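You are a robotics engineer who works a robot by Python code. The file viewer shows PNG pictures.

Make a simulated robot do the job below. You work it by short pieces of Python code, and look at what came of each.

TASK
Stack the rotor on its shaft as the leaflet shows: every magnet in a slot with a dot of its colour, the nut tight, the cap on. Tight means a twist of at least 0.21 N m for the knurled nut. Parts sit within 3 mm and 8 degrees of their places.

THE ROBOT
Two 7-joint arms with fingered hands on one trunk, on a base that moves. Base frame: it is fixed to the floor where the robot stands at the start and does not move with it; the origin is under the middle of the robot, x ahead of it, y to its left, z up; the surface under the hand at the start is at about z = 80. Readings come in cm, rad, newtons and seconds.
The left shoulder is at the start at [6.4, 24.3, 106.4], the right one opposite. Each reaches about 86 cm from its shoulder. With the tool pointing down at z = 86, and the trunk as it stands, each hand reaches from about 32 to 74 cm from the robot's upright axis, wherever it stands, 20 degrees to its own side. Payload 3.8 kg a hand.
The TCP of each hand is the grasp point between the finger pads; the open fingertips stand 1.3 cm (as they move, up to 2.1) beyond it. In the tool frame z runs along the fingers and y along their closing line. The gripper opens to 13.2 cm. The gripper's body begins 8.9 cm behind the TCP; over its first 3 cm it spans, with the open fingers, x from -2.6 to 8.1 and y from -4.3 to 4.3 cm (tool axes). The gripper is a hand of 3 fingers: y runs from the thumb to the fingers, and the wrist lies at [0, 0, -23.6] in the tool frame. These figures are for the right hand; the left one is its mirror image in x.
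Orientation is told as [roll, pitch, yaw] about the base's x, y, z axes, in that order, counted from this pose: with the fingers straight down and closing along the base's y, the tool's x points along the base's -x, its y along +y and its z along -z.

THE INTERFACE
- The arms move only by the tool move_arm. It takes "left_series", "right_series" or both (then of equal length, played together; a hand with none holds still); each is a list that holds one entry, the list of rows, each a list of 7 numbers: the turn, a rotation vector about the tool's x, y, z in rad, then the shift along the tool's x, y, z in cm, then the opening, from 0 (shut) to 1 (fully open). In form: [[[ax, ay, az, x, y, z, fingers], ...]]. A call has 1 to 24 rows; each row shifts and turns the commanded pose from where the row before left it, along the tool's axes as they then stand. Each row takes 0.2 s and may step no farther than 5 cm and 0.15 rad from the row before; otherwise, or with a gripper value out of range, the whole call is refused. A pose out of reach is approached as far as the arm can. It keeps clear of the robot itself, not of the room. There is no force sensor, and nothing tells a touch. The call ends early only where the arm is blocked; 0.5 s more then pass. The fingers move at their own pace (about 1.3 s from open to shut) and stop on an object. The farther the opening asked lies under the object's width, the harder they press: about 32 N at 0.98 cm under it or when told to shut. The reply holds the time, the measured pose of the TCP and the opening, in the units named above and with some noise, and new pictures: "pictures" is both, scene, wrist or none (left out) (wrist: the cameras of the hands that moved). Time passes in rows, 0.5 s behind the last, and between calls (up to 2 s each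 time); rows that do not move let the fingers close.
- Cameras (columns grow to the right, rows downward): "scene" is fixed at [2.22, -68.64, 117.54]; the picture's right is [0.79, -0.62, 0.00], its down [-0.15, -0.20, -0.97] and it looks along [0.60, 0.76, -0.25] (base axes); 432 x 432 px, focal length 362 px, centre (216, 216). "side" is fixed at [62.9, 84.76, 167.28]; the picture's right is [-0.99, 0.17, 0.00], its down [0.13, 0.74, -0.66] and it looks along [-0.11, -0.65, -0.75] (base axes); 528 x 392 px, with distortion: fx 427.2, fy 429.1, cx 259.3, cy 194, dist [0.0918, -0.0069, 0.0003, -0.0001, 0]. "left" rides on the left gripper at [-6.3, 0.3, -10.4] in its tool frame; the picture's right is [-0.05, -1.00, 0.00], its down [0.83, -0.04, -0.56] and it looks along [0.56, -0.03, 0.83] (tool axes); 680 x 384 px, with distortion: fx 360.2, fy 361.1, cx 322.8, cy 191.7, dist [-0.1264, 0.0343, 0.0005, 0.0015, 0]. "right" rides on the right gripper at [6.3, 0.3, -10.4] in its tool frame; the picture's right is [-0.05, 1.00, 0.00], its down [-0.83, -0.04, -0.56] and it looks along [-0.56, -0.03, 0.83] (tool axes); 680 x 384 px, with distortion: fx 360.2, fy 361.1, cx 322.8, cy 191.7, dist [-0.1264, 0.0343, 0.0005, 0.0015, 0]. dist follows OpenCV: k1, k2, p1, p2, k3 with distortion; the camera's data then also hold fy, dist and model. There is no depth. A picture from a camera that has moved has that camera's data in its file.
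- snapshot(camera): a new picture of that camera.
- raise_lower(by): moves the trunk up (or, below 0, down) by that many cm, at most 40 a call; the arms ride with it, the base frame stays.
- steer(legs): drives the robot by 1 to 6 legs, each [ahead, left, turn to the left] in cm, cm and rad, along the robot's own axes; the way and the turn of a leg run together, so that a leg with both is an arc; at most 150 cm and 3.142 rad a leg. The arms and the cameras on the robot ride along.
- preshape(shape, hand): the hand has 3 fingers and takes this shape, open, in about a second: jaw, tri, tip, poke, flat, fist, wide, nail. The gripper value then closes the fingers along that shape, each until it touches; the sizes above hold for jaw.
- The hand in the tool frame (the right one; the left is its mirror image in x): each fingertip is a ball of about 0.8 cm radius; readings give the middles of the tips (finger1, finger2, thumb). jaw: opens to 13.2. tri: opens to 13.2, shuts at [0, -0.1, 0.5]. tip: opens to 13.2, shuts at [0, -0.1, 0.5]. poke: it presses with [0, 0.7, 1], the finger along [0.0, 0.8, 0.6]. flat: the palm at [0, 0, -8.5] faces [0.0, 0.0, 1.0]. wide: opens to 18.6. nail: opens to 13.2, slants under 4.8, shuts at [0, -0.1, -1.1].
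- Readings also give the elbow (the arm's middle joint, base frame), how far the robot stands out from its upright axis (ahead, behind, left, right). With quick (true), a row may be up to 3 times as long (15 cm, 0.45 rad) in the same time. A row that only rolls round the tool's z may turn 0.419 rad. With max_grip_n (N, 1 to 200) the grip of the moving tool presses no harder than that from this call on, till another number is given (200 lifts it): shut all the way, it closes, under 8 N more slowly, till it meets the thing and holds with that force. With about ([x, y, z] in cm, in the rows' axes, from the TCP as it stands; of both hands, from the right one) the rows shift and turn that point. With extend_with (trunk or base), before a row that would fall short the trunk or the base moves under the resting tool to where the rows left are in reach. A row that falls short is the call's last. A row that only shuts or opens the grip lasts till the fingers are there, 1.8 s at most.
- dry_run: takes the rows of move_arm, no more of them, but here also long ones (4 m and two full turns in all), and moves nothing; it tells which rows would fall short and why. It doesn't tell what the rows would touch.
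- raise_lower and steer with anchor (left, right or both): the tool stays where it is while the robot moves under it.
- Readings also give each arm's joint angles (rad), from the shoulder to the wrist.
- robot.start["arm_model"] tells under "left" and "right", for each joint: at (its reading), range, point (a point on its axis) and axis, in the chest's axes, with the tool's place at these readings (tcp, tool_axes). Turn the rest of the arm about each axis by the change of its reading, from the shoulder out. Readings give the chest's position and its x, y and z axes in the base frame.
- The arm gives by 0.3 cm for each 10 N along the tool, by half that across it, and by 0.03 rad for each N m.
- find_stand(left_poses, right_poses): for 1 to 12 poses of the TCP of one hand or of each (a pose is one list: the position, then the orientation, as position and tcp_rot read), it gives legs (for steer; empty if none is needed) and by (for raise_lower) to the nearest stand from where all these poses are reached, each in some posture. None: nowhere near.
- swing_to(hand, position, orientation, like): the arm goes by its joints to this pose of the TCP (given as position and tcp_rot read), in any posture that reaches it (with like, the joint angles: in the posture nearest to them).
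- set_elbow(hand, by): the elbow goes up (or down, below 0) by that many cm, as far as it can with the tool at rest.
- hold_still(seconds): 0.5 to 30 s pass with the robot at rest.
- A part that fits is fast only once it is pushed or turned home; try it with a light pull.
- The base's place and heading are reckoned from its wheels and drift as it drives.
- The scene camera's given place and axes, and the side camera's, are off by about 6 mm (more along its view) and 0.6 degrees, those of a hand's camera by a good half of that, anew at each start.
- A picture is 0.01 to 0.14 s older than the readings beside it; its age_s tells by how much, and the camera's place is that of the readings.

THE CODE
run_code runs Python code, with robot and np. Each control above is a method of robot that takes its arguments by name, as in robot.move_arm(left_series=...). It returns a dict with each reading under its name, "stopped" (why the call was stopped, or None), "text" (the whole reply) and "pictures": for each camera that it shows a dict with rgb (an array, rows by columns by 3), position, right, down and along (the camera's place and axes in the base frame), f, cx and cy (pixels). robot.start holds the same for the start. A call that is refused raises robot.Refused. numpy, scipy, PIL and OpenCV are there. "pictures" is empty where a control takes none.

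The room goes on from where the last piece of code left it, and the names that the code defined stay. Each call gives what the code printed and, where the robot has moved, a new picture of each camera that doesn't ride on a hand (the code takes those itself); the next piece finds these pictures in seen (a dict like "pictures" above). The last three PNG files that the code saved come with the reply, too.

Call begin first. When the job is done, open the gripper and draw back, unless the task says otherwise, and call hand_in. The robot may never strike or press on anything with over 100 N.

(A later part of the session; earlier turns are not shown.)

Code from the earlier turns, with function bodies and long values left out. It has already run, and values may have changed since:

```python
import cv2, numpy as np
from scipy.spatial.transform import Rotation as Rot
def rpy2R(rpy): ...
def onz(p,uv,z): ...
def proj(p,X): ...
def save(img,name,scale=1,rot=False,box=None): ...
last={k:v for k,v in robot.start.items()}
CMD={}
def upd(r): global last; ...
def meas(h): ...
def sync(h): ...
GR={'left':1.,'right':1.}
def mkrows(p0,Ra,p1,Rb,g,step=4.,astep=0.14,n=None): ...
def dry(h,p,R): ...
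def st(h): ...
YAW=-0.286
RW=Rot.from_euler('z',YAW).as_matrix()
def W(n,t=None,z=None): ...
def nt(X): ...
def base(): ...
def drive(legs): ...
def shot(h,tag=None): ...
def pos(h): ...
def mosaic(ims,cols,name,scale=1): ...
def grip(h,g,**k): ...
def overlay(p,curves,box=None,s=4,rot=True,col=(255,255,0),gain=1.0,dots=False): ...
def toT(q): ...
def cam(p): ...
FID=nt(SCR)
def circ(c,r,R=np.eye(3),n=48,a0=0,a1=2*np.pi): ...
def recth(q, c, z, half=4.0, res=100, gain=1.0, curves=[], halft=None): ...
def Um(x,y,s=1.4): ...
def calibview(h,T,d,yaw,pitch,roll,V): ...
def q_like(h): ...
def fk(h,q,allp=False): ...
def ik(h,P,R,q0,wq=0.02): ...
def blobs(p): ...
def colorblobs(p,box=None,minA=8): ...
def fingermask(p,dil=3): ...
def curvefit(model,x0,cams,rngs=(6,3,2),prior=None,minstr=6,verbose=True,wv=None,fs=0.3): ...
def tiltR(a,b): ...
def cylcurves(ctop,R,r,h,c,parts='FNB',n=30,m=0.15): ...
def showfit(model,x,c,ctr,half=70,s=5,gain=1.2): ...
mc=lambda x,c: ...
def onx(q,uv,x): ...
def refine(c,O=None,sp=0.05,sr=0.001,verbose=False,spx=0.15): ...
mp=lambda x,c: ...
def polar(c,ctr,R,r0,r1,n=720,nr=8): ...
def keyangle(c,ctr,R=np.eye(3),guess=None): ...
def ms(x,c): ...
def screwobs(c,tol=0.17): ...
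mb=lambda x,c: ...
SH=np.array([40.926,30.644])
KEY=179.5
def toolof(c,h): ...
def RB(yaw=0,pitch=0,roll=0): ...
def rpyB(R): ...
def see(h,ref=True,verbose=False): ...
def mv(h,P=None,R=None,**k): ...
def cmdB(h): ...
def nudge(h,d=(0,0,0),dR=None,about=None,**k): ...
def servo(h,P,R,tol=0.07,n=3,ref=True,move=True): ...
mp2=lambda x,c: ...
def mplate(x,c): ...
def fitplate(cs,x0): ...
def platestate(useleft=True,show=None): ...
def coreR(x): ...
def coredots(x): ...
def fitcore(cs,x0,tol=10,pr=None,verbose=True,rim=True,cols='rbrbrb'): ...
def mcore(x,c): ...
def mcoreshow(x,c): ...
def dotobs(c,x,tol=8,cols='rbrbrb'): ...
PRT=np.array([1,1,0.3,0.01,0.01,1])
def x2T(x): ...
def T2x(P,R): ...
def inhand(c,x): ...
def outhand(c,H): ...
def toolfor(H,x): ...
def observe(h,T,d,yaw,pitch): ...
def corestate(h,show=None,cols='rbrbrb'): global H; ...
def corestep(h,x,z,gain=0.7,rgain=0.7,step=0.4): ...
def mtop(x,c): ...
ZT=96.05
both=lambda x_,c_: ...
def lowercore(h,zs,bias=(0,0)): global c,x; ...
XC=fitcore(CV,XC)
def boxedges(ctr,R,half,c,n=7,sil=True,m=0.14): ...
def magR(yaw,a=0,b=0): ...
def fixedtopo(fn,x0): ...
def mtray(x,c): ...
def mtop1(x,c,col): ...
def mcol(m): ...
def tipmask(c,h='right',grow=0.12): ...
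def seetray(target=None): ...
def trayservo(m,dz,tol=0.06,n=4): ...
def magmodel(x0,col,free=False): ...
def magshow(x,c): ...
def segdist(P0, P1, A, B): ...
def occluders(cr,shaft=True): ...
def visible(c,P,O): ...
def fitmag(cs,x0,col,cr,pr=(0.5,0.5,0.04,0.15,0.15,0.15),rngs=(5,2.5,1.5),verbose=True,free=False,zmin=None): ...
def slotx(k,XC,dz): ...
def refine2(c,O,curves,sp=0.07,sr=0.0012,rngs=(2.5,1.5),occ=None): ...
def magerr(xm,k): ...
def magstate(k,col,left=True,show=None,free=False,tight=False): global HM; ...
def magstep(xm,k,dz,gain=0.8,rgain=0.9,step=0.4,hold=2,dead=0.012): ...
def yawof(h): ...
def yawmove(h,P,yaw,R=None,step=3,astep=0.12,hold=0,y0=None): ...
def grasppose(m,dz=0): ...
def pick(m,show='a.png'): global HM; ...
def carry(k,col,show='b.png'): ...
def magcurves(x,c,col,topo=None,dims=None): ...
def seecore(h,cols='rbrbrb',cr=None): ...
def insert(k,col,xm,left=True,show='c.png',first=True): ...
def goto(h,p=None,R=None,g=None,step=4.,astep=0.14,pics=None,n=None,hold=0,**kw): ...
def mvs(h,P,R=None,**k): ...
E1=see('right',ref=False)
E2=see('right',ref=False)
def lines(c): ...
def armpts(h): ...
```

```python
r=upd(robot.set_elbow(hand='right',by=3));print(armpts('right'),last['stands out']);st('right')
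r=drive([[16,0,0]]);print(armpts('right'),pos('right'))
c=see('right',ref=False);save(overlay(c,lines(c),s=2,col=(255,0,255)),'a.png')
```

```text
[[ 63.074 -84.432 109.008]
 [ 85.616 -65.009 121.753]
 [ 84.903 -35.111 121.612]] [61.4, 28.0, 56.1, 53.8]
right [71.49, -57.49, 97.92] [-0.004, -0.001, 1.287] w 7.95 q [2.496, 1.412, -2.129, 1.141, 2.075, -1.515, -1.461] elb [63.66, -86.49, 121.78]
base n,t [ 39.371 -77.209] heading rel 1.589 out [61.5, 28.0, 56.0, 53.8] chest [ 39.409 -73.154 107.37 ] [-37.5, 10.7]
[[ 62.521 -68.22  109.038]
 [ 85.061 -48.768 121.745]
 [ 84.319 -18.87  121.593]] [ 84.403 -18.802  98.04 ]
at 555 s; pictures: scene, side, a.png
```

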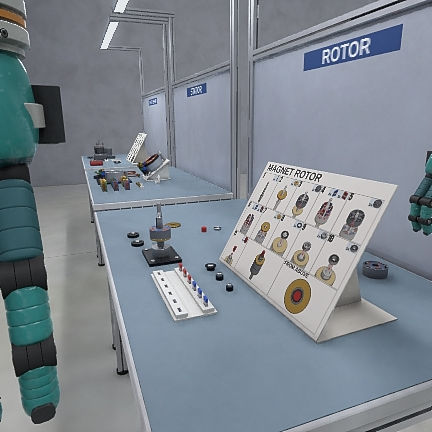

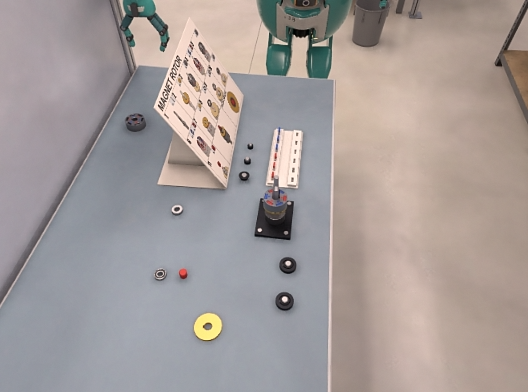

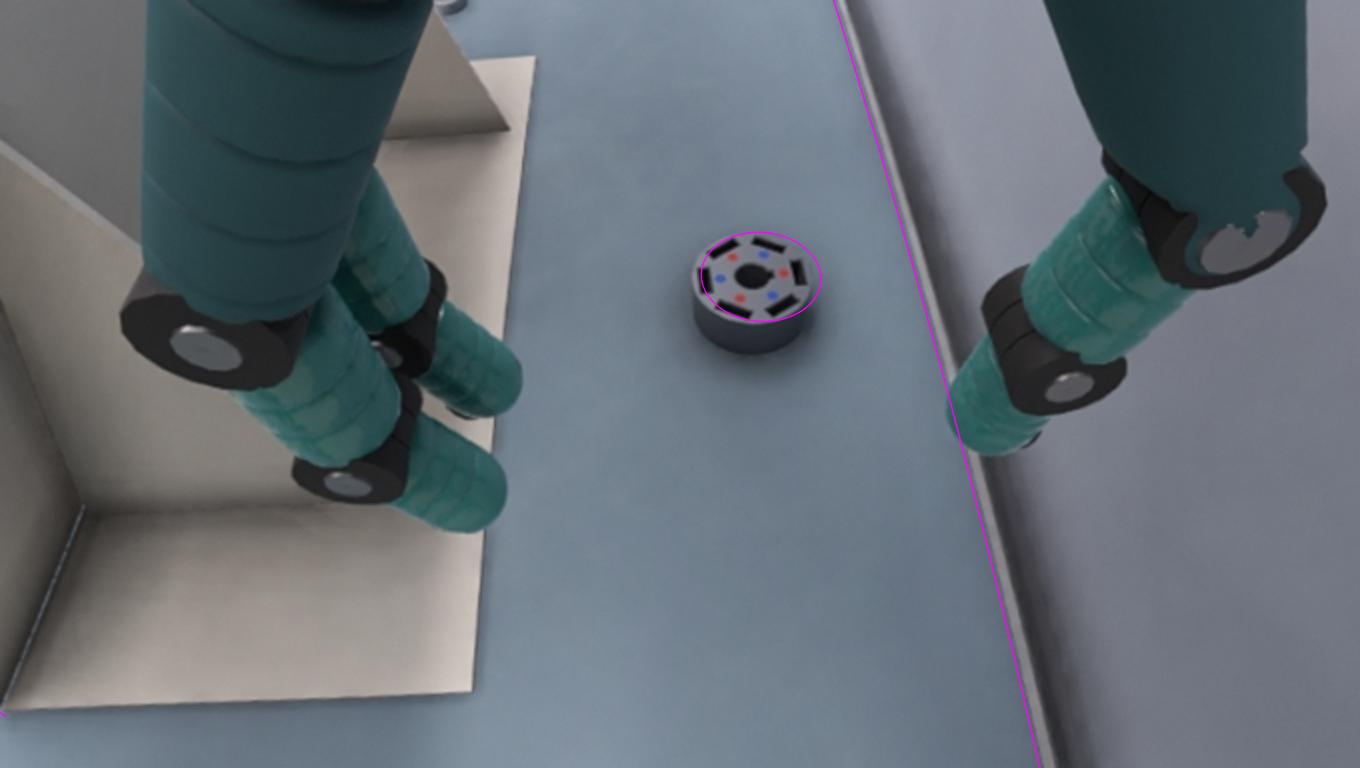

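```python
r=drive([[15,0,0]]);print(armpts('right'),pos('right'))
mvs('right',[86,-4,90],RB(1.57),step=2,hold=1);print(armpts('right'),last['stands out'])
c=see('right',ref=False)
B=[b for b in colorblobs(c) if 15<b[2]<200];X=np.array([onz(c,b[1],82.63) for b in B]);print([(b[0],x_.round(2)) for b,x_ in zip(B,X)])
xc2=fitcore([c],[*X.mean(0),0,0,np.radians(2)],pr=PRT)
save(showfit(mcoreshow,xc2,c,xc2[:3],half=130,s=4),'a.png')
```

```text
base n,t [ 38.939 -62.305] heading rel 1.59 out [61.4, 28.0, 56.1, 53.8] chest [ 39.299 -58.249 107.37 ] [-37.5, 10.7]
[[ 62.421 -53.361 109.044]
 [ 84.998 -33.967 121.776]
 [ 84.312  -4.067 121.664]] [84.265 -3.979 98.12 ]
[[ 62.349 -53.282 108.781]
 [ 85.83  -33.571 119.176]
 [ 85.898  -4.178 113.658]] [61.3, 28.0, 56.0, 55.3]
[('r', array([86.16, -3.18, 82.63])), ('r', array([88.41, -1.66, 82.63])), ('r', array([85.98, -0.48, 82.63])), ('b', array([87.72, -3.07, 82.63])), ('b', array([85.29, -1.88, 82.63])), ('b', array([87.54, -0.37, 82.63]))]
core [86.844 -1.798 82.656] tilt [0.007 0.003] key 4.00 dots [6] res 0.24
at 559 s; pictures: scene, side, a.png
```

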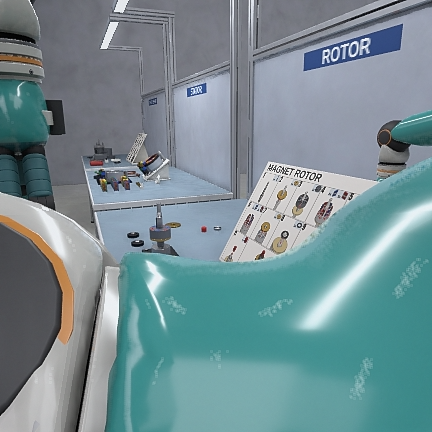

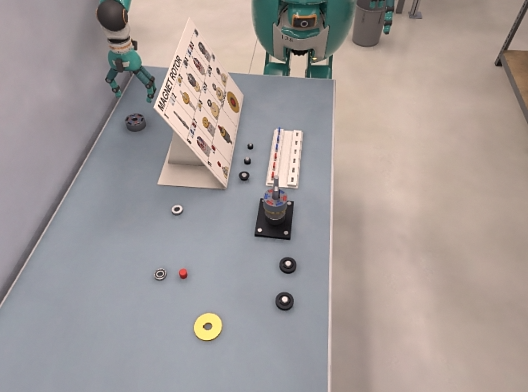

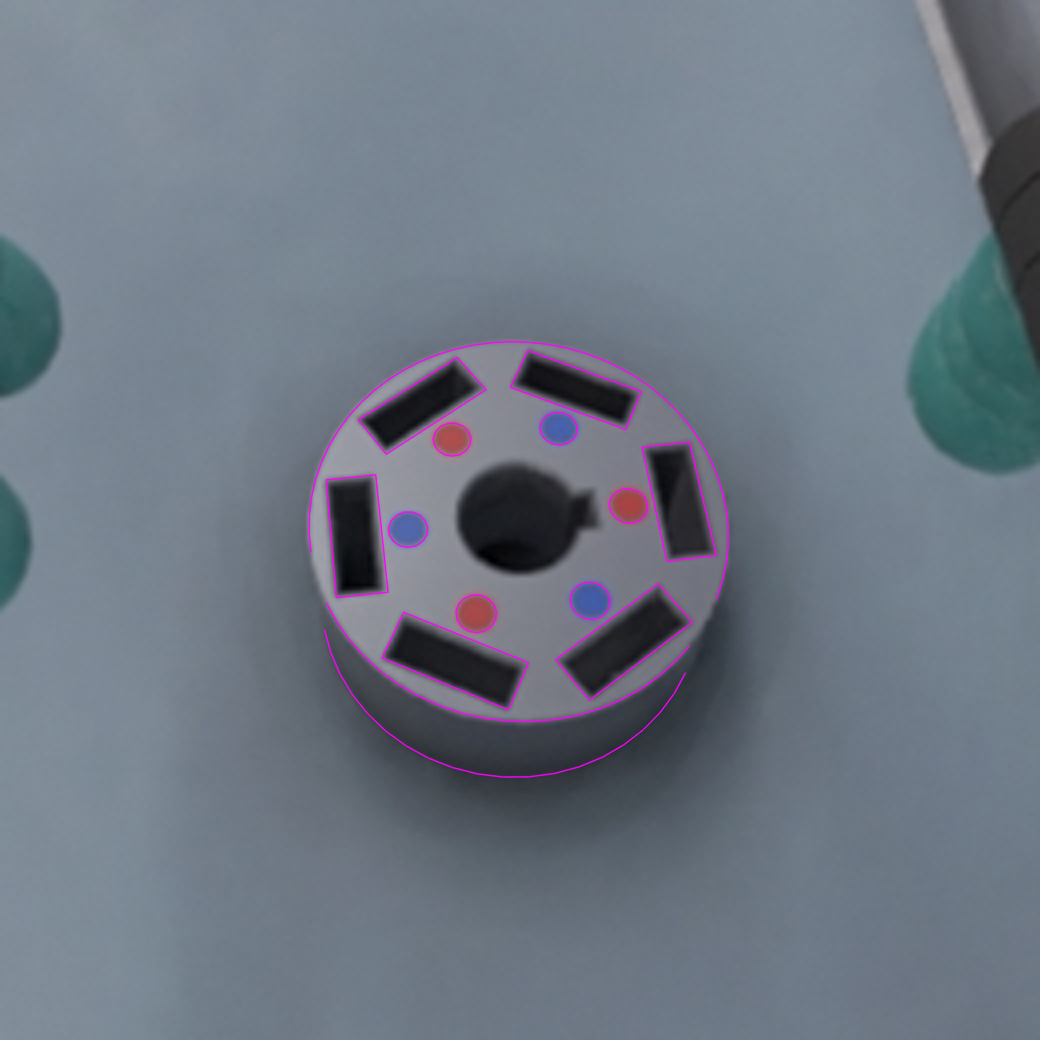

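```python
def relgo(h,xc,dz,step=1.2,g=None):
    global c
    e=xc[:3]+[0,0,dz]-c['P'];P=cmdB(h)[0]+e
    mvs(h,P,step=step,g=g,hold=1)
    c=see(h,ref=False);xc=fitcore([c],xc,pr=PRT);print('err',xc[:3]+[0,0,dz]-c['P'],'elbow',nt(last[h+'_elbow']));return xc
xc2=relgo('right',xc2,4.0)
xc2=relgo('right',xc2,1.8)
assert np.abs((xc2[:3]-c['P'])[:2]).max()<0.5
xc2=relgo('right',xc2,-0.45,g=0.55)
if np.abs(xc2[:3]+[0,0,-0.45]-c['P']).max()>0.1: xc2=relgo('right',xc2,-0.45)
assert np.abs(xc2[:3]+[0,0,-0.45]-c['P']).max()<0.25
grip('right',0,max_grip_n=16);print(last['right_width'],last['right_fingertips'])
nudge('right',[0,0,1.5],step=0.5);nudge('right',[-1,-0.5,4],step=1.5,hold=1)
c=see('right',ref=False);xc2=fitcore([c],np.r_[c['P']+[0,0,0.45],xc2[3:]]);H=inhand(c,xc2);print(H[0],last['right_width'],armpts('right'))
save(showfit(mcoreshow,xc2,c,xc2[:3],half=130,s=4),'a.png')
```

```text
core [86.794 -1.919 82.526] tilt [0.01  0.006] key 3.98 dots [6] res 0.34
err [-0.058 -0.043 -0.013] elbow [ 84.361 -31.208 117.04 ]
core [86.793 -1.815 82.602] tilt [0.01  0.003] key 4.03 dots [6] res 0.30
err [ 0.043 -0.004  0.051] elbow [ 84.632 -30.711 115.45 ]
core [86.818 -1.847 82.572] tilt [0.012 0.008] key 3.85 dots [6] res 0.81
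err [ 0.104 -0.004 -0.039] elbow [ 84.365 -30.3   115.14 ]
core [86.744 -1.866 82.607] tilt [0.01  0.012] key 3.83 dots [6] res 1.00
err [-0.008  0.046 -0.032] elbow [ 84.431 -29.957 115.13 ]
5.04 [[1.14, 3.39, 0.5], [-1.21, 3.41, 0.47], [0.04, -3.36, 0.35]]
core [85.875 -2.403 88.031] tilt [-0.001 -0.006] key 3.61 dots [6] res 0.20
[ 0.063  0.079 -0.488] 5.0 [[ 62.478 -53.053 108.754]
 [ 84.569 -31.267 117.983]
 [ 86.066  -2.172 111.224]]
at 566 s; pictures: scene, side, a.png
```

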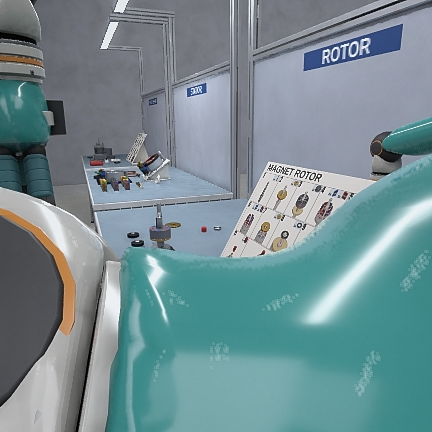

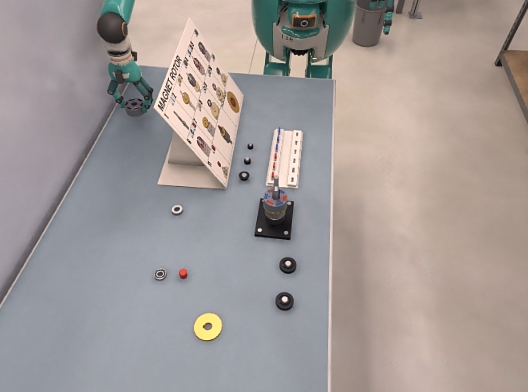

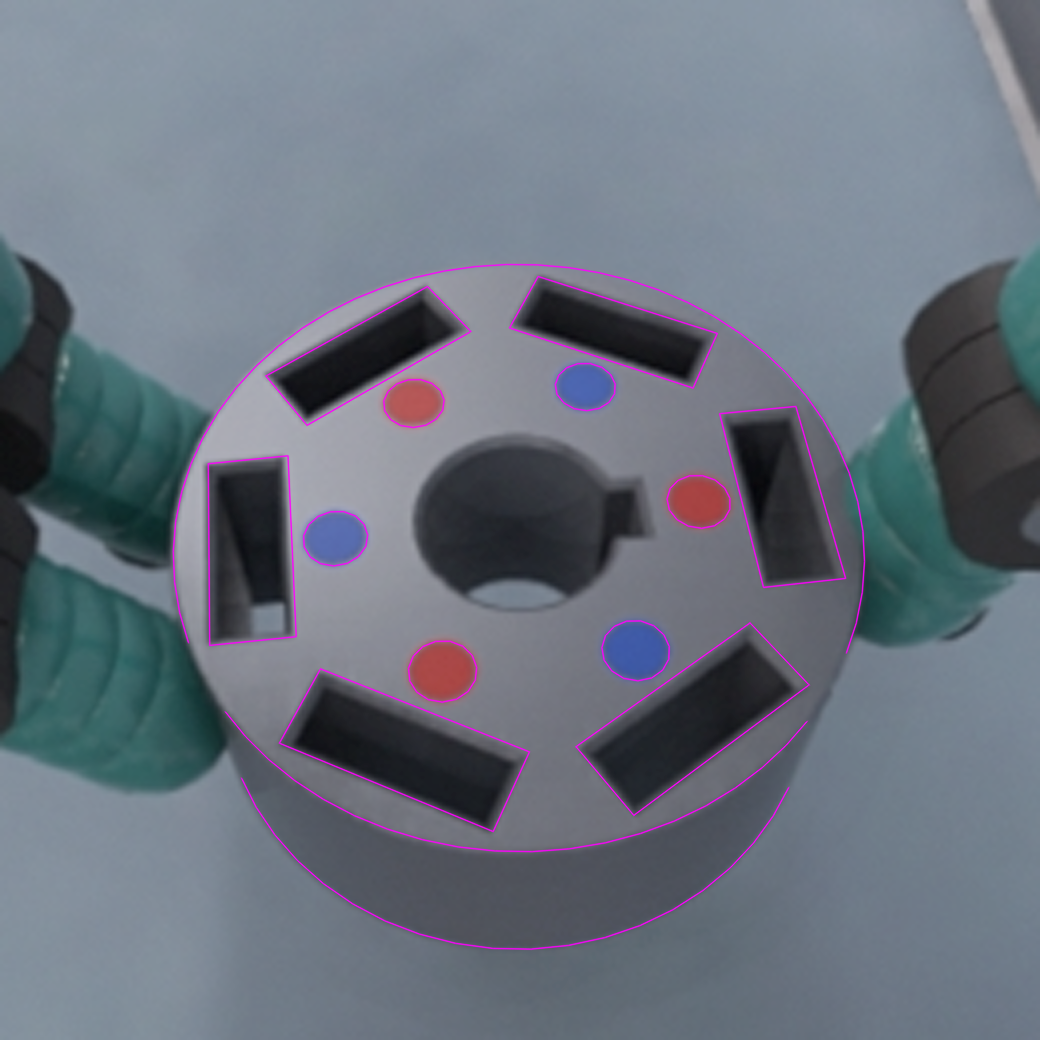

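```python
mvs('right',[84.5,-3,96],step=2);print(armpts('right'),last['stands out'])
assert nt(last['right_elbow'])[0]<87
r=drive([[-33,0,0]]);print(pos('right'))
b=nt([*last['robot x, y, heading'][:2],0])
mvs('right',[75,-50,102],RB(1.59),step=2.5);mvs('right',[b[0]+24,b[1]+36,106],RB(1.59),step=2.5);print(armpts('right'))
r=drive([[0,b[0]+7,0]])
r=drive([[0,0,-(last['robot x, y, heading'][2]-YAW)]])
print(last['right_width'])
```

```text
[[ 62.408 -53.164 109.04 ]
 [ 84.518 -32.689 120.866]
 [ 84.536  -2.806 119.645]] [62.5, 28.0, 56.0, 53.7]
base n,t [ 39.91  -96.021] heading rel 1.586 out [62.4, 28.0, 56.0, 53.7] chest [ 39.978 -91.748 107.46 ] [-37.5, 10.6]
[ 85.259 -36.708  95.95 ]
[[ 63.071 -87.157 109.478]
 [ 89.427 -74.504 123.374]
 [ 64.027 -59.982 129.569]]
base n,t [ -7.61  -96.163] heading rel 1.584 out [43.0, 28.0, 56.2, 56.5] chest [ -7.685 -92.433 107.55 ] [-37.6, 10.6]
base n,t [ -7.959 -96.464] heading rel -0.020000000000000018 out [43.0, 28.0, 56.0, 56.7] chest [ -3.542 -96.634 107.48 ] [-37.6, 10.6]
4.99
at 582 s; pictures: scene, side
```

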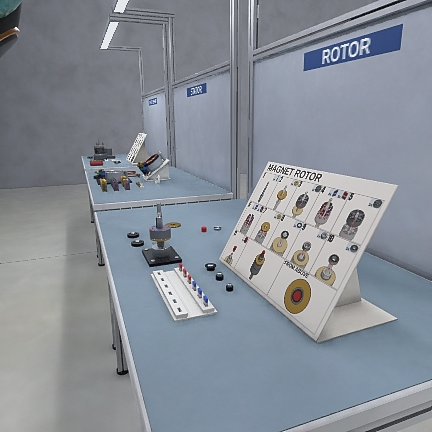

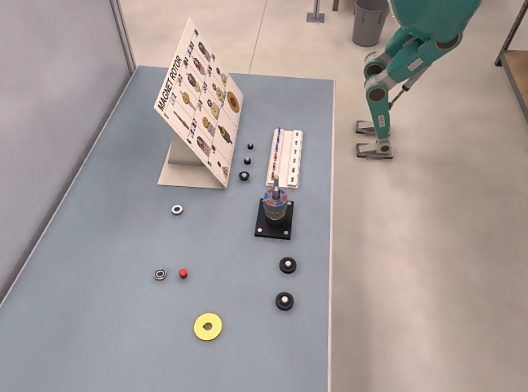

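```python
def basepose():
    x,y,h=last['robot x, y, heading'];b=nt([x,y,0]);return b[0],b[1],h-YAW
def driveto(n,t,hd=0.):
    b0,b1,h=basepose();d=Rot.from_euler('z',-h).apply([n-b0,t-b1,0])
    legs=[[float(d[0]),float(d[1]),0]]
    if abs(hd-h)>0.012: legs.append([0,0,float(hd-h)])
    return drive(legs)
driveto(-6,32.3)
print(pos('left'),pos('right'))
mvs('left',[34,42,102],RB(1.9),hold=1)
cl=see('left',ref=False)
save(overlay(cl,[proj(cl,circ(X,0.54)) for X in FID]+[proj(cl,P) for P in mcoreshow(XC,cl)],s=2,col=(255,0,255)),'a.png')
```

```text
base n,t [-6.783 31.715] heading rel 0.0040000000000000036 out [43.0, 28.0, 56.1, 56.6] chest [ -2.668  31.476 107.52 ] [-37.6, 10.6]
[ 27.473  55.057 105.79 ] [ 28.924   7.234 105.88 ]
at 596 s; pictures: scene, side, a.png
```

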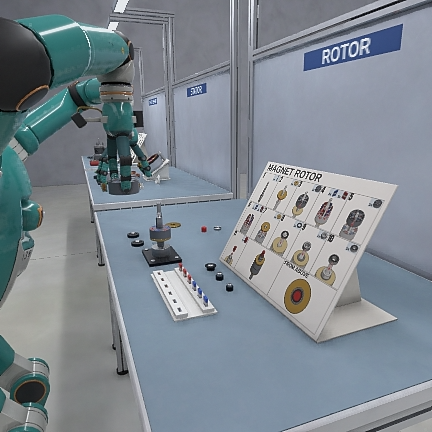

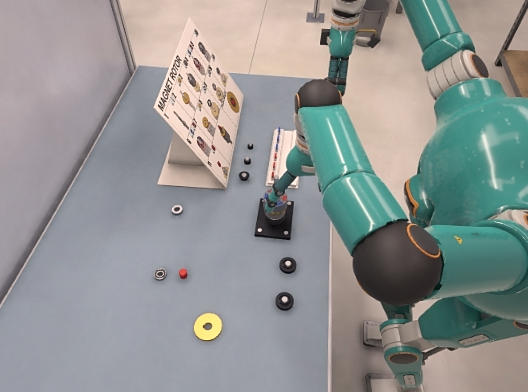

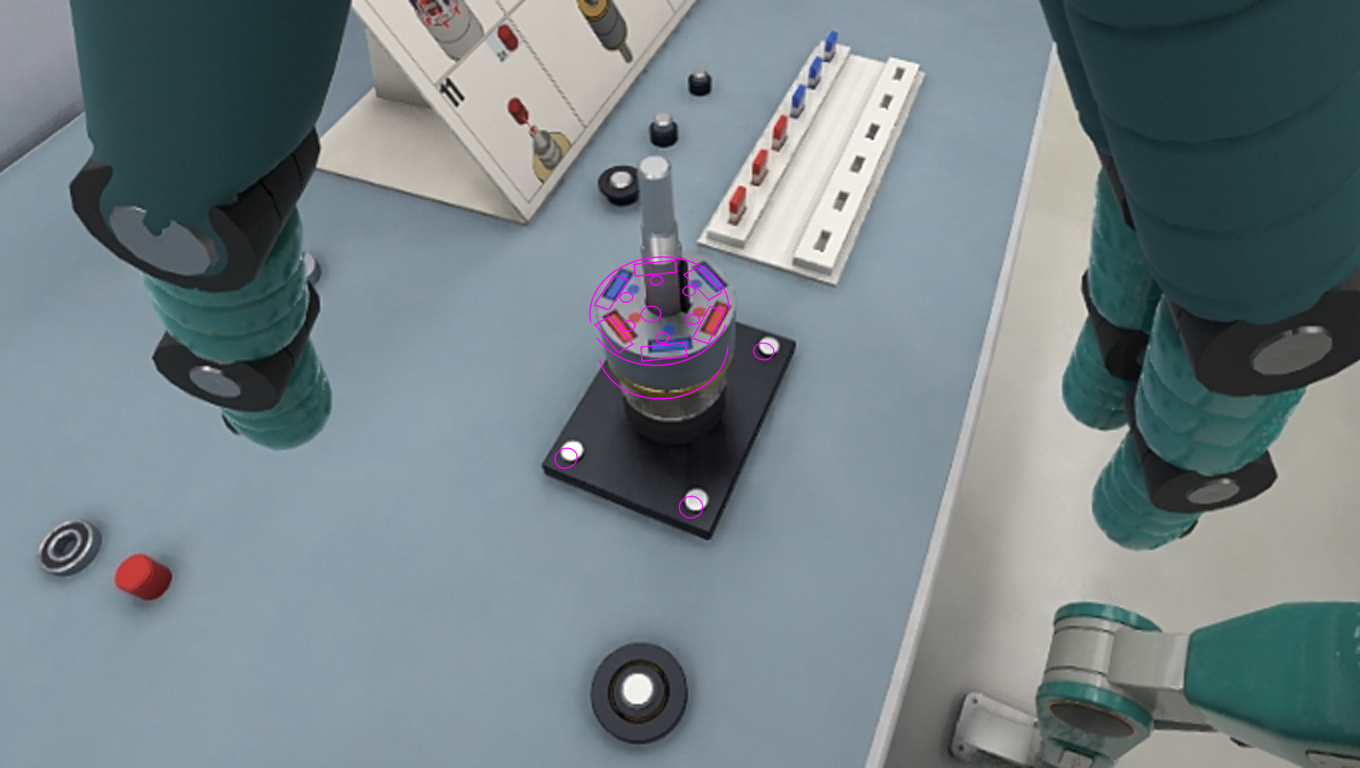

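```python
mvs('left',[32,50,104],RB(1.9))
driveto(-0.6,31.8)
OFF=np.zeros(3)
def W(n,t=None,z=None):
    P=np.array(n,float) if t is None else np.array([n,t,z],float)
    return RW@P+OFF
def nt(X): return (np.array(X,float)-OFF)@RW
def goto(h,p=None,R=None,g=None,step=4.,astep=0.14,pics=None,n=None,hold=0,**kw):
    p0,Ra=CMD[h]
    p=p0 if p is None else np.array(p,float)
    R=Ra if R is None else (rpy2R(R) if np.ndim(R)==1 else np.array(R))
    if g is None: g=GR[h]
    rows=mkrows(p0,Ra,p,R,g,step,astep,n)+[[0,0,0,0,0,0,float(g)]]*hold
    for i in range(0,len(rows),24):
        r=upd(robot.move_arm(**{h+'_series':[rows[i:i+24]]},**kw));GR[h]=g
        if r.get('stopped'):
            sync(h);raise RuntimeError('stopped: '+str(r['stopped']))
    CMD[h]=(p,R)
    pm,Rm=meas(h)
    e=np.linalg.norm(pm-p);ea=np.linalg.norm(Rot.from_matrix(R.T@Rm).as_rotvec())
    if e>0.7 or ea>0.03: print('DEV',h,(pm-p)@RW,round(ea,3))
    if e>1.5 or ea>0.08: sync(h);raise RuntimeError('fell short: '+r['text'][-500:])
    return r
def register(shots):
    global RW,OFF
    for it in range(3):
        A=[];B=[]
        for p in shots:
            c=cam(p);uv=proj(c,FID)
            if it==0:
                g=blobs(c);best=(-1e9,0,0)
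                for du in range(-18,19):
                    for dv in range(-18,19):
                        sc=np.minimum(g[np.clip(np.round(uv[:,1]+dv).astype(int),0,383),np.clip(np.round(uv[:,0]+du).astype(int),0,679)],60).sum()
                        if sc>best[0]: best=(sc,du,dv)
                for X,u in zip(FID,uv+best[1:]): A.append(X[:2]);B.append(onz(c,u,X[2])[:2])
            else:
                for X,u in screwobs(c): A.append(X[:2]);B.append(onz(c,u,X[2])[:2])
        A,B=np.array(A),np.array(B);a,b=A-A.mean(0),B-B.mean(0)
        th=np.arctan2((a[:,0]*b[:,1]-a[:,1]*b[:,0]).sum(),(a*b).sum()) if it else 0
        Rz=Rot.from_euler('z',th).as_matrix();tr=np.r_[B.mean(0),0]-Rz@np.r_[A.mean(0),0]
        OFF=OFF+RW@tr;RW=RW@Rz;print('reg n',len(A),'shift',B.mean(0)-A.mean(0),'rot %.4f'%th,'res %.3f'%np.abs(a@Rz[:2,:2].T-b).std())
sh=[]
mvs('left',[38,44,102],RB(1.9))
for yaw,pitch in ((2.4,-0.15),(1.57,-0.2),(0.6,-0.15),(0.0,-0.2)):
    observe('left',[40.9,30.6,84],31,yaw,pitch);sh.append(shot('left'))
register(sh)
for p in sh: refine(cam(p),verbose=True)
```

```text
base n,t [-0.875 31.44 ] heading rel 0.008999999999999952 out [47.4, 28.0, 52.1, 56.6] chest [  3.703  31.681 107.56 ] [-37.6, 10.6]
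left at [ 34.237  35.891 100.818] elbow [ 32.722  62.98  128.43 ]
left at [ 40.307  38.236 101.221] elbow [ 34.496  62.793 125.79 ]
left at [ 47.566  35.887 100.818] elbow [ 36.414  62.616 122.29 ]
left at [ 48.536  31.199 101.221] elbow [ 37.092  60.168 122.07 ]
reg n 16 shift [-0.129 -0.313] rot 0.0000 res 0.115
reg n 11 shift [ 0.07  -0.121] rot -0.0069 res 0.033
reg n 11 shift [-0. -0.] rot 0.0000 res 0.033
refine n 3 shift [-0.04  -0.062 -0.021] rot [-0.066  0.982 -0.591] res 0.12
refine n 2 shift [ 0.001  0.038 -0.02 ] rot [-0.502 -0.047  0.103] res 0.05
refine n 3 shift [ 0.058  0.    -0.042] rot [-0.688 -0.359 -0.181] res 0.07
refine n 3 shift [-0.019  0.015  0.008] rot [ 0.215  0.314 -0.615] res 0.10
at 607 s; pictures: scene, side
```

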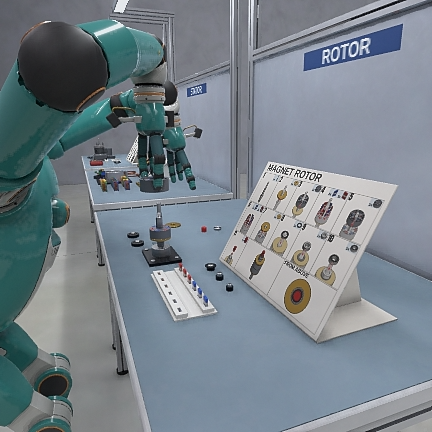

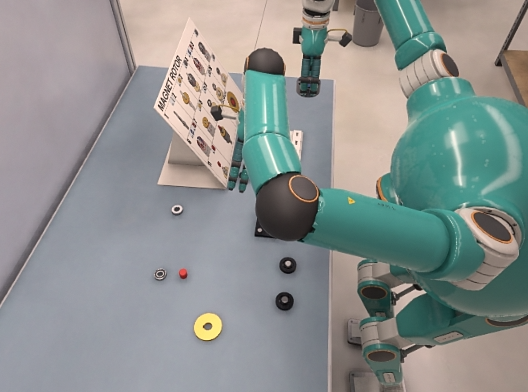

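```python
mvs('left',[48,48,102],RB(1.0))
observe('left',[40.9,30.6,91],27,1.2,0.62)
c=see('right',ref=False);xc2=fitcore([c],outhand(c,H));H=inhand(c,xc2);print(H[0])
Pt,Rt=toolfor(H,[*SH,102.0,0,0,np.radians(KEY)]);print(Pt,rpyB(Rt))
mvs('right',[38,15,104],RB(-0.3),step=2.5,astep=0.08)
yawmove('right',Pt,rpyB(Rt)[0],Rt,step=2,astep=0.08,hold=1)
x,c=corestate('right')
corestep('right',x,99.8,step=1);x,c=corestate('right')
corestep('right',x,99.1,gain=0.5,rgain=0.5);x,c=corestate('right',show='a.png')
```

```text
left at [45.545 43.882 95.75 ] elbow [ 29.694  78.499 114.95 ]
core [ 35.344   7.613 106.447] tilt [0.003 0.016] key 273.82 dots [6] res 0.59
[ 0.03   0.02  -0.489]
[ 40.901  30.607 101.512] [-1.635 -0.018 -0.005]
scr 0 bottom off [0.096 0.028] top z 101.98 tilt [0.001 0.003] key 179.2 | rel [ 0.026  0.022 -0.459] | cmd-true [-0.103 -0.03  -0.008]
scr 0 bottom off [ 0.054 -0.013] top z 99.78 tilt [0.001 0.004] key 179.3 | rel [ 0.031  0.022 -0.468] | cmd-true [-0.13  -0.002  0.017]
scr 0 bottom off [0.071 0.017] top z 99.03 tilt [-0.01   0.011] key 179.3 | rel [ 0.045  0.057 -0.457] | cmd-true [-0.16  -0.044  0.078]
at 618 s; pictures: scene, side, a.png
```

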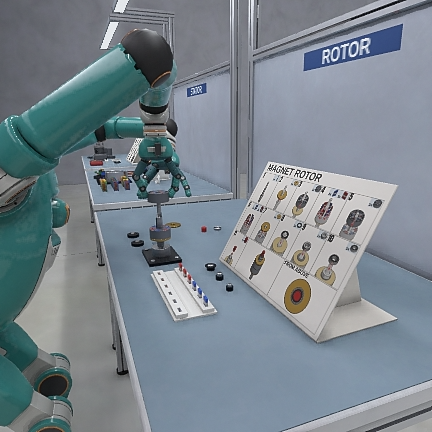

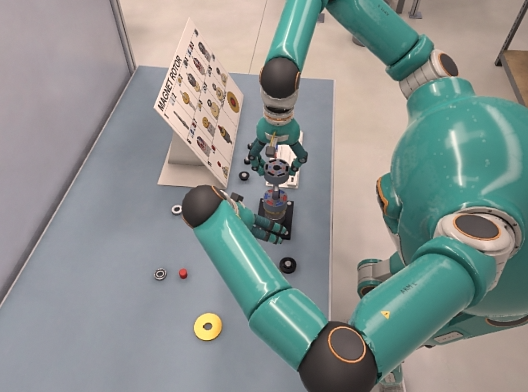

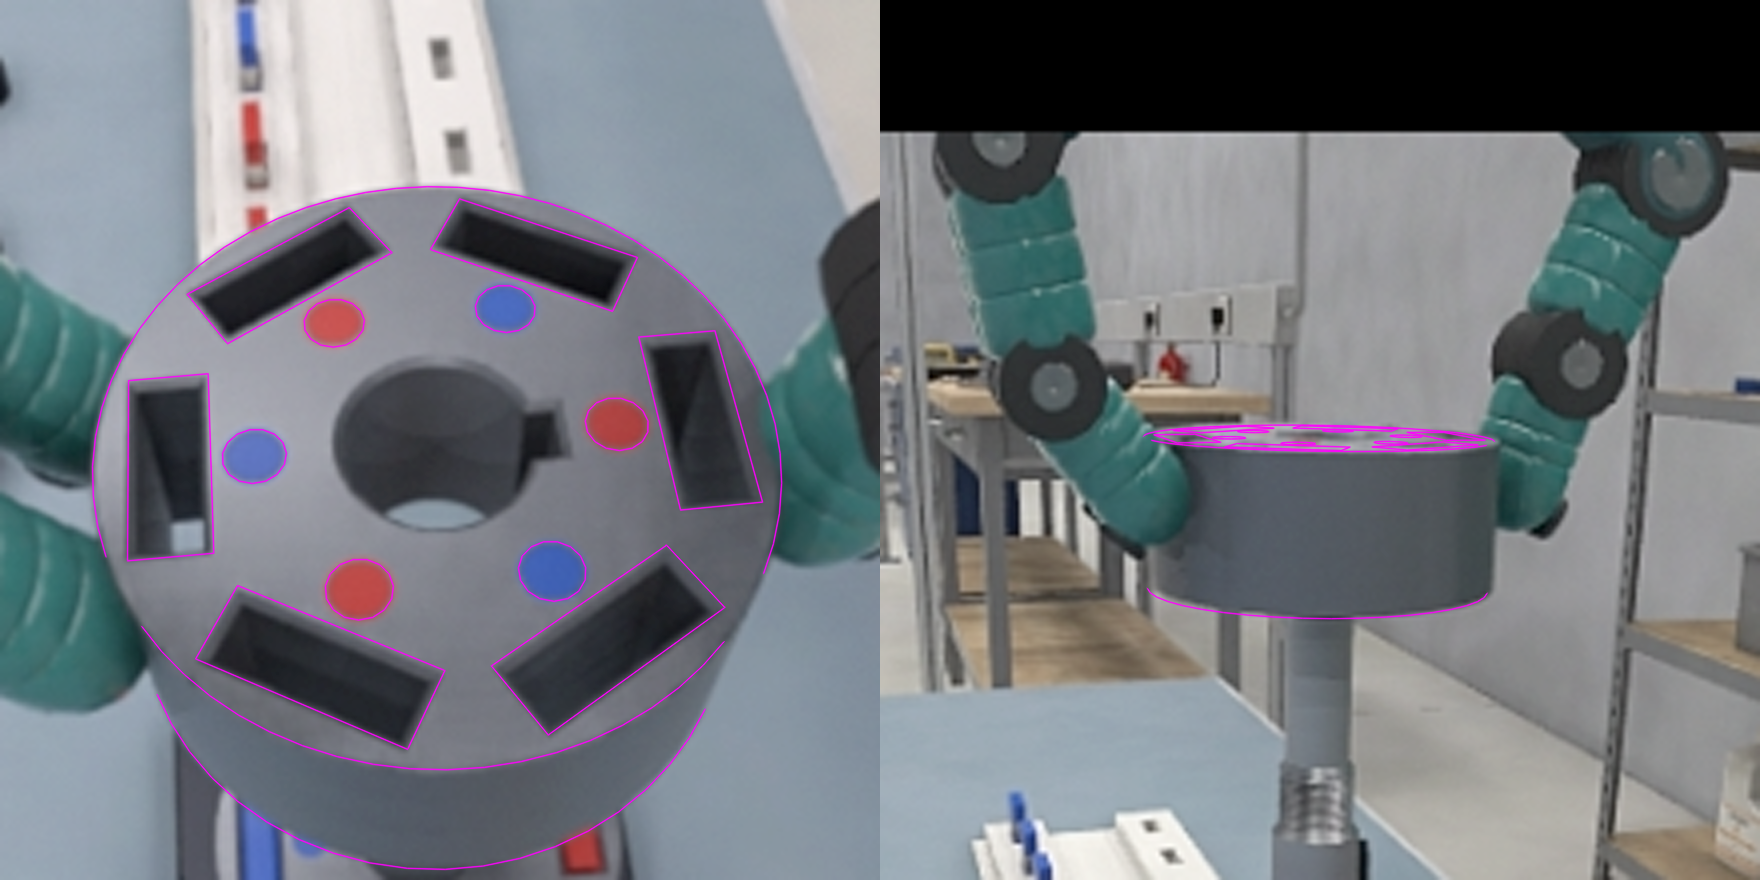

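```python
for dz in (-0.9,-1.0,-1.0):
    nudge('right',[-0.01,-0.01,dz],step=0.3,hold=1);x,c=corestate('right')
    assert H[0][2]>-0.65
xs_,_=curvefit(lambda s,c_:[circ([s[0],s[1],ZT],s[2],n=30)],[*SH,0.48],[c],rngs=(4,2))
print('tip',xs_[:2]-SH,'core top',x[:2]-SH)
cl=see('left')
both=lambda x_,c_: mcoreshow(x,c_)+mtop(xs_,c_)
mosaic([showfit(both,x,c,x[:3],half=110,s=4),showfit(both,x,cl,x[:3],half=110,s=4)],2,'a.png')
```

```text
scr 0 bottom off [0.026 0.009] top z 98.13 tilt [-0.012  0.011] key 179.2 | rel [ 0.044  0.057 -0.456] | cmd-true [-0.127 -0.05   0.071]
scr 0 bottom off [0.017 0.014] top z 97.13 tilt [-0.012  0.012] key 179.3 | rel [ 0.044  0.057 -0.455] | cmd-true [-0.127 -0.066  0.073]
scr 0 bottom off [-0.046  0.016] top z 96.12 tilt [-0.012  0.012] key 179.3 | rel [ 0.053  0.058 -0.463] | cmd-true [-0.073 -0.069  0.086]
fit [40.989 30.69   0.492] n 30 mad 0.06
tip [0.063 0.046] core top [-0.017  0.046]
at 622 s; pictures: scene, side, a.png
```

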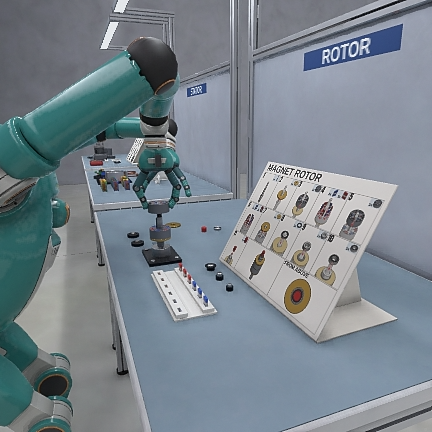

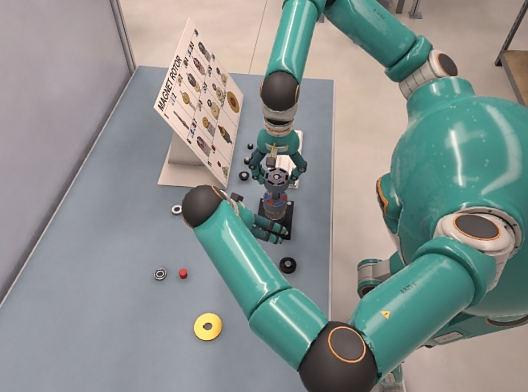

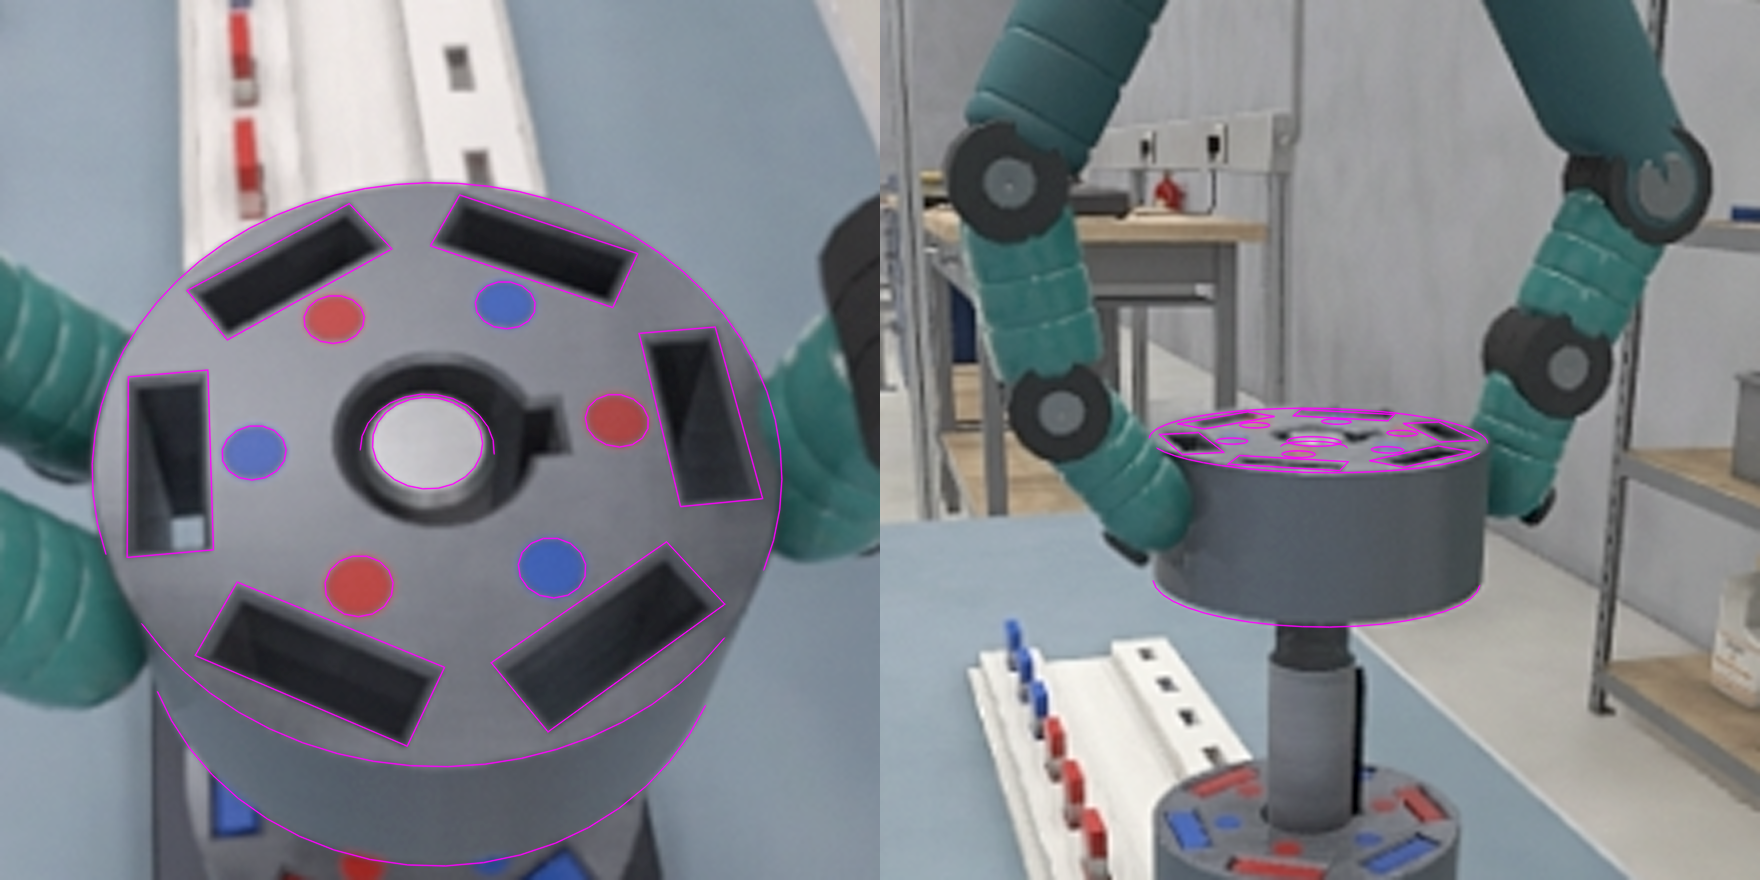

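```python
def tipfit(c,g=None):
    u=proj(c,np.r_[SH,ZT])
    if not(20<u[1]<360): return None
    s,_=curvefit(lambda s,c_:[circ([s[0],s[1],ZT],0.49,n=30)],SH if g is None else g,[c],rngs=(4,2),verbose=False);return s
def lowercore2(h,zs):
    global x,c
    rel0=H[0][2];d0=(cmdB(h)[0]-c['P'])[2];tip=tipfit(c)
    for z in zs:
        P,R=x2T(x);bot=P-2.5*R[:,2]
        nudge(h,[*(0.5*(tip-bot[:2])),max(z-x[2],-0.9)],step=0.25,hold=1)
        x,c=corestate(h);t_=tipfit(c,tip);tip=tip if t_ is None else t_;print('     tip',tip-SH)
        if H[0][2]<rel0-0.15 or (cmdB(h)[0]-c['P'])[2]<d0-0.3: print('contact?');return False
    return True
ok=lowercore2('right',[95.7,95.1,94.65,94.25,93.9,93.4,92.8,92.1,91.6])
x,c=corestate('right',show='a.png')
```

```text
scr 0 bottom off [ 0.166 -0.062] top z 95.75 tilt [-0.013  0.013] key 179.2 | rel [ 0.059  0.06  -0.471] | cmd-true [-0.232  0.028  0.047]
     tip [ 0.169 -0.044]
scr 0 bottom off [0.144 0.047] top z 95.02 tilt [-0.012  0.014] key 179.3 | rel [ 0.057  0.059 -0.467] | cmd-true [-0.211 -0.071  0.124]
     tip [0.141 0.065]
scr 0 bottom off [-0.041 -0.057] top z 94.73 tilt [-0.012  0.011] key 179.3 | rel [ 0.061  0.059 -0.474] | cmd-true [-0.02   0.045  0.054]
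     tip [0.069 0.098]
scr 0 bottom off [0.069 0.104] top z 94.18 tilt [-0.013  0.013] key 179.2 | rel [ 0.062  0.06  -0.471] | cmd-true [-0.079 -0.039  0.12 ]
     tip [0.066 0.011]
scr 0 bottom off [ 0.168 -0.057] top z 93.92 tilt [-0.011  0.012] key 179.3 | rel [ 0.062  0.061 -0.473] | cmd-true [-0.178  0.08   0.104]
     tip [ 0.152 -0.085]
scr 0 bottom off [0.103 0.01 ] top z 93.43 tilt [-0.007  0.011] key 179.2 | rel [ 0.059  0.06  -0.47 ] | cmd-true [-0.118  0.004  0.073]
     tip [ 0.074 -0.062]
scr 0 bottom off [ 0.161 -0.039] top z 92.74 tilt [-0.005  0.012] key 179.2 | rel [ 0.06   0.059 -0.467] | cmd-true [-0.194  0.025  0.128]
     tip [ 0.157 -0.063]
scr 0 bottom off [ 0.08  -0.054] top z 92.16 tilt [0.007 0.012] key 179.2 | rel [ 0.064  0.059 -0.479] | cmd-true [-0.115  0.061  0.083]
     tip [ 0.099 -0.076]
scr 0 bottom off [ 0.146 -0.011] top z 91.62 tilt [0.014 0.011] key 179.3 | rel [ 0.071  0.063 -0.495] | cmd-true [-0.165  0.032  0.083]
     tip [ 0.143 -0.155]
scr 0 bottom off [ 0.145 -0.011] top z 91.62 tilt [0.013 0.012] key 179.2 | rel [ 0.073  0.065 -0.497] | cmd-true [-0.165  0.032  0.083]
at 630 s; pictures: scene, side, a.png
```

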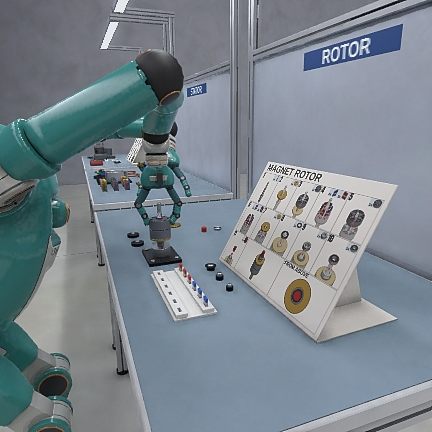

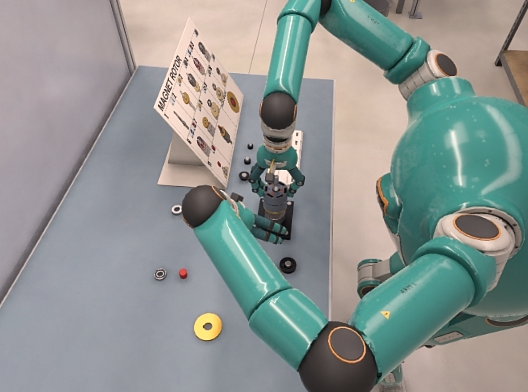

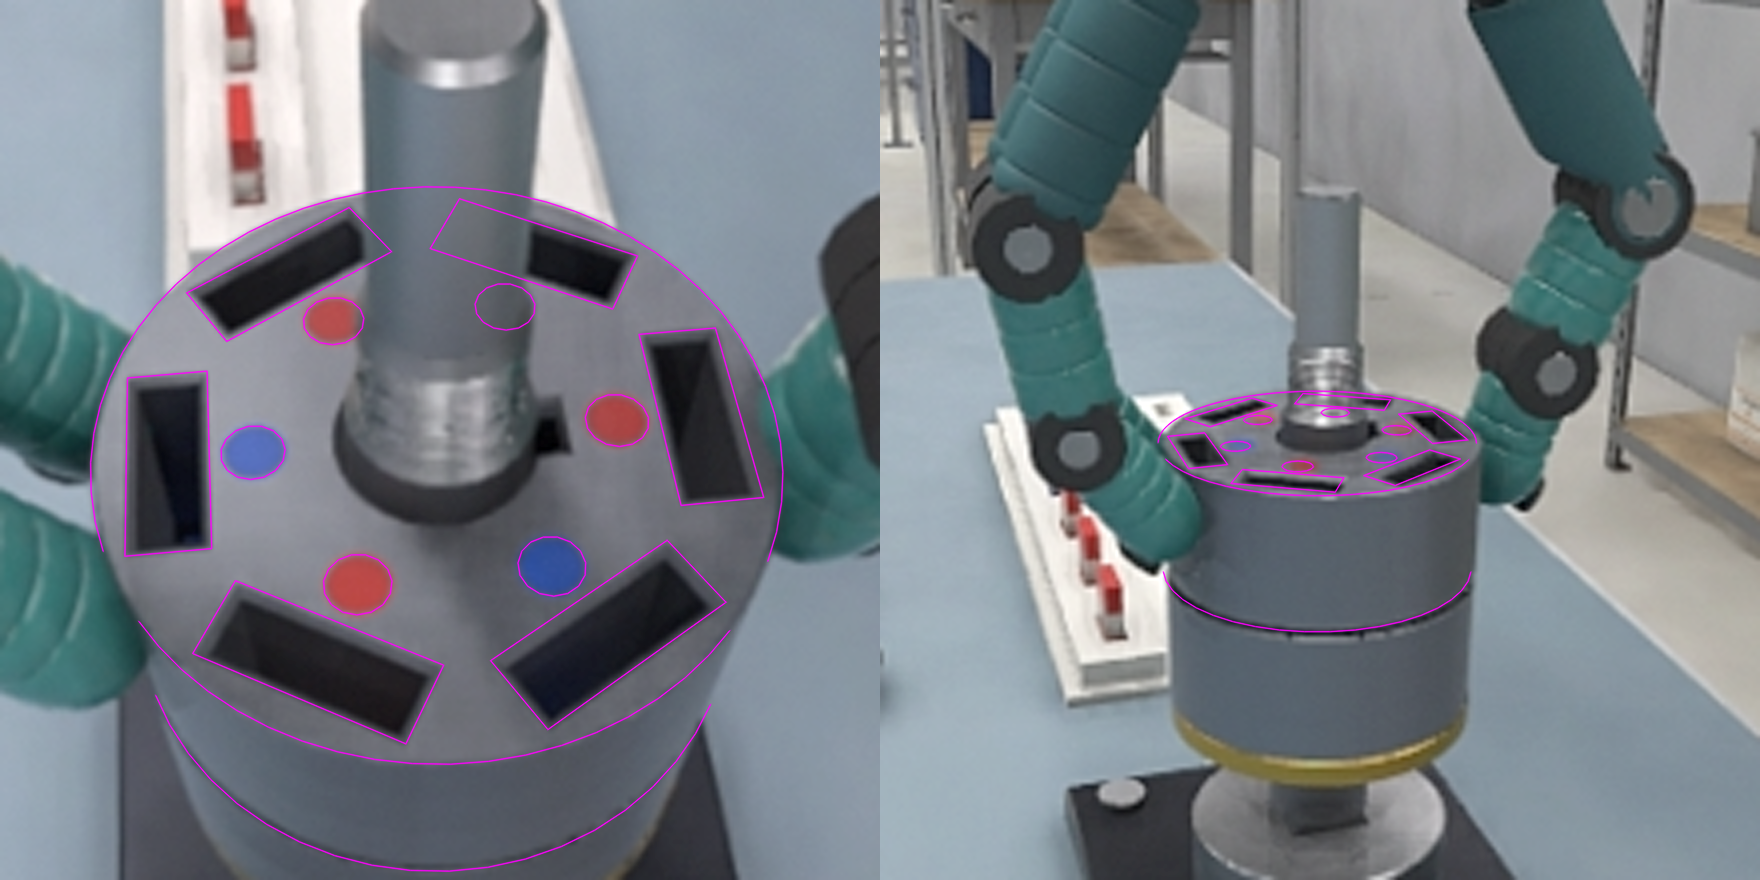

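```python
nudge('right',[0,0,-0.17],hold=1)
grip('right',0.62)
mv('right',[*cmdB('right')[0][:2],102],step=2,hold=1)
grip('right',1)
sh=[];
yawmove('right',[37,28,102],-0.5)
for yaw,pitch in ((-0.5,0.05),(0.3,0.1),(1.2,0.05)):
    observe('right',[40.9,30.6,88],27,yaw,pitch);sh.append(shot('right'))
register(sh)
CV=[refine(cam(p),verbose=True) for p in sh]
mv('right',[38,12,102],RB(0))
CV.append(see('left',verbose=True))
observe('left',[40.9,30.6,88],27,0.7,0.1);CV.append(see('left',verbose=True))
observe('left',[40.9,30.6,88],27,1.9,0.1);CV.append(see('left',verbose=True))
XC1=XC.copy();XC=np.array([*XC1[:2],91.38,0,0,XC1[5]])
XC=fitcore([CV[i] for i in (0,1,2,4,5)],XC)
mosaic([showfit(mcoreshow,XC,c,XC[:3]-[0,0,2],half=70,s=4) for c in CV],3,'a.png')
```

```text
right at [ 34.047  34.894 100.456] elbow [ 35.465   4.681 126.32 ]
right at [ 33.65   28.863 100.844] elbow [ 36.34   -0.299 123.36 ]
right at [ 37.525  23.251 100.456] elbow [ 35.725  -4.944 119.14 ]
reg n 12 shift [0.103 0.074] rot 0.0000 res 0.135
reg n 9 shift [-0.063 -0.11 ] rot -0.0019 res 0.026
reg n 9 shift [-0. -0.] rot 0.0000 res 0.026
refine n 3 shift [-0.03  -0.057 -0.036] rot [-0.249  1.036 -0.772] res 0.18
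refine n 3 shift [ 0.047  0.028 -0.006] rot [ 0.579  0.004 -0.951] res 0.16
refine n 3 shift [0.002 0.026 0.001] rot [ 0.227  0.064 -0.325] res 0.08
refine n 2 shift [-0.005 -0.065  0.069] rot [ 0.686  0.116 -0.705] res 0.24
left at [48.117 37.311 99.11 ] elbow [ 36.464  65.772 120.46 ]
refine n 3 shift [ 0.013  0.05  -0.015] rot [-0.439  0.735 -0.743] res 0.11
left at [37.261 39.759 99.11 ] elbow [ 30.679  71.54  124.59 ]
refine n 3 shift [ 0.025 -0.059 -0.007] rot [ 0.395  0.398 -0.683] res 0.16
core [40.946 30.574 91.368] tilt [-0.004 -0.016] key 179.17 dots [4, 5, 5, 5, 5] res 0.57
at 650 s; pictures: scene, side, a.png
```

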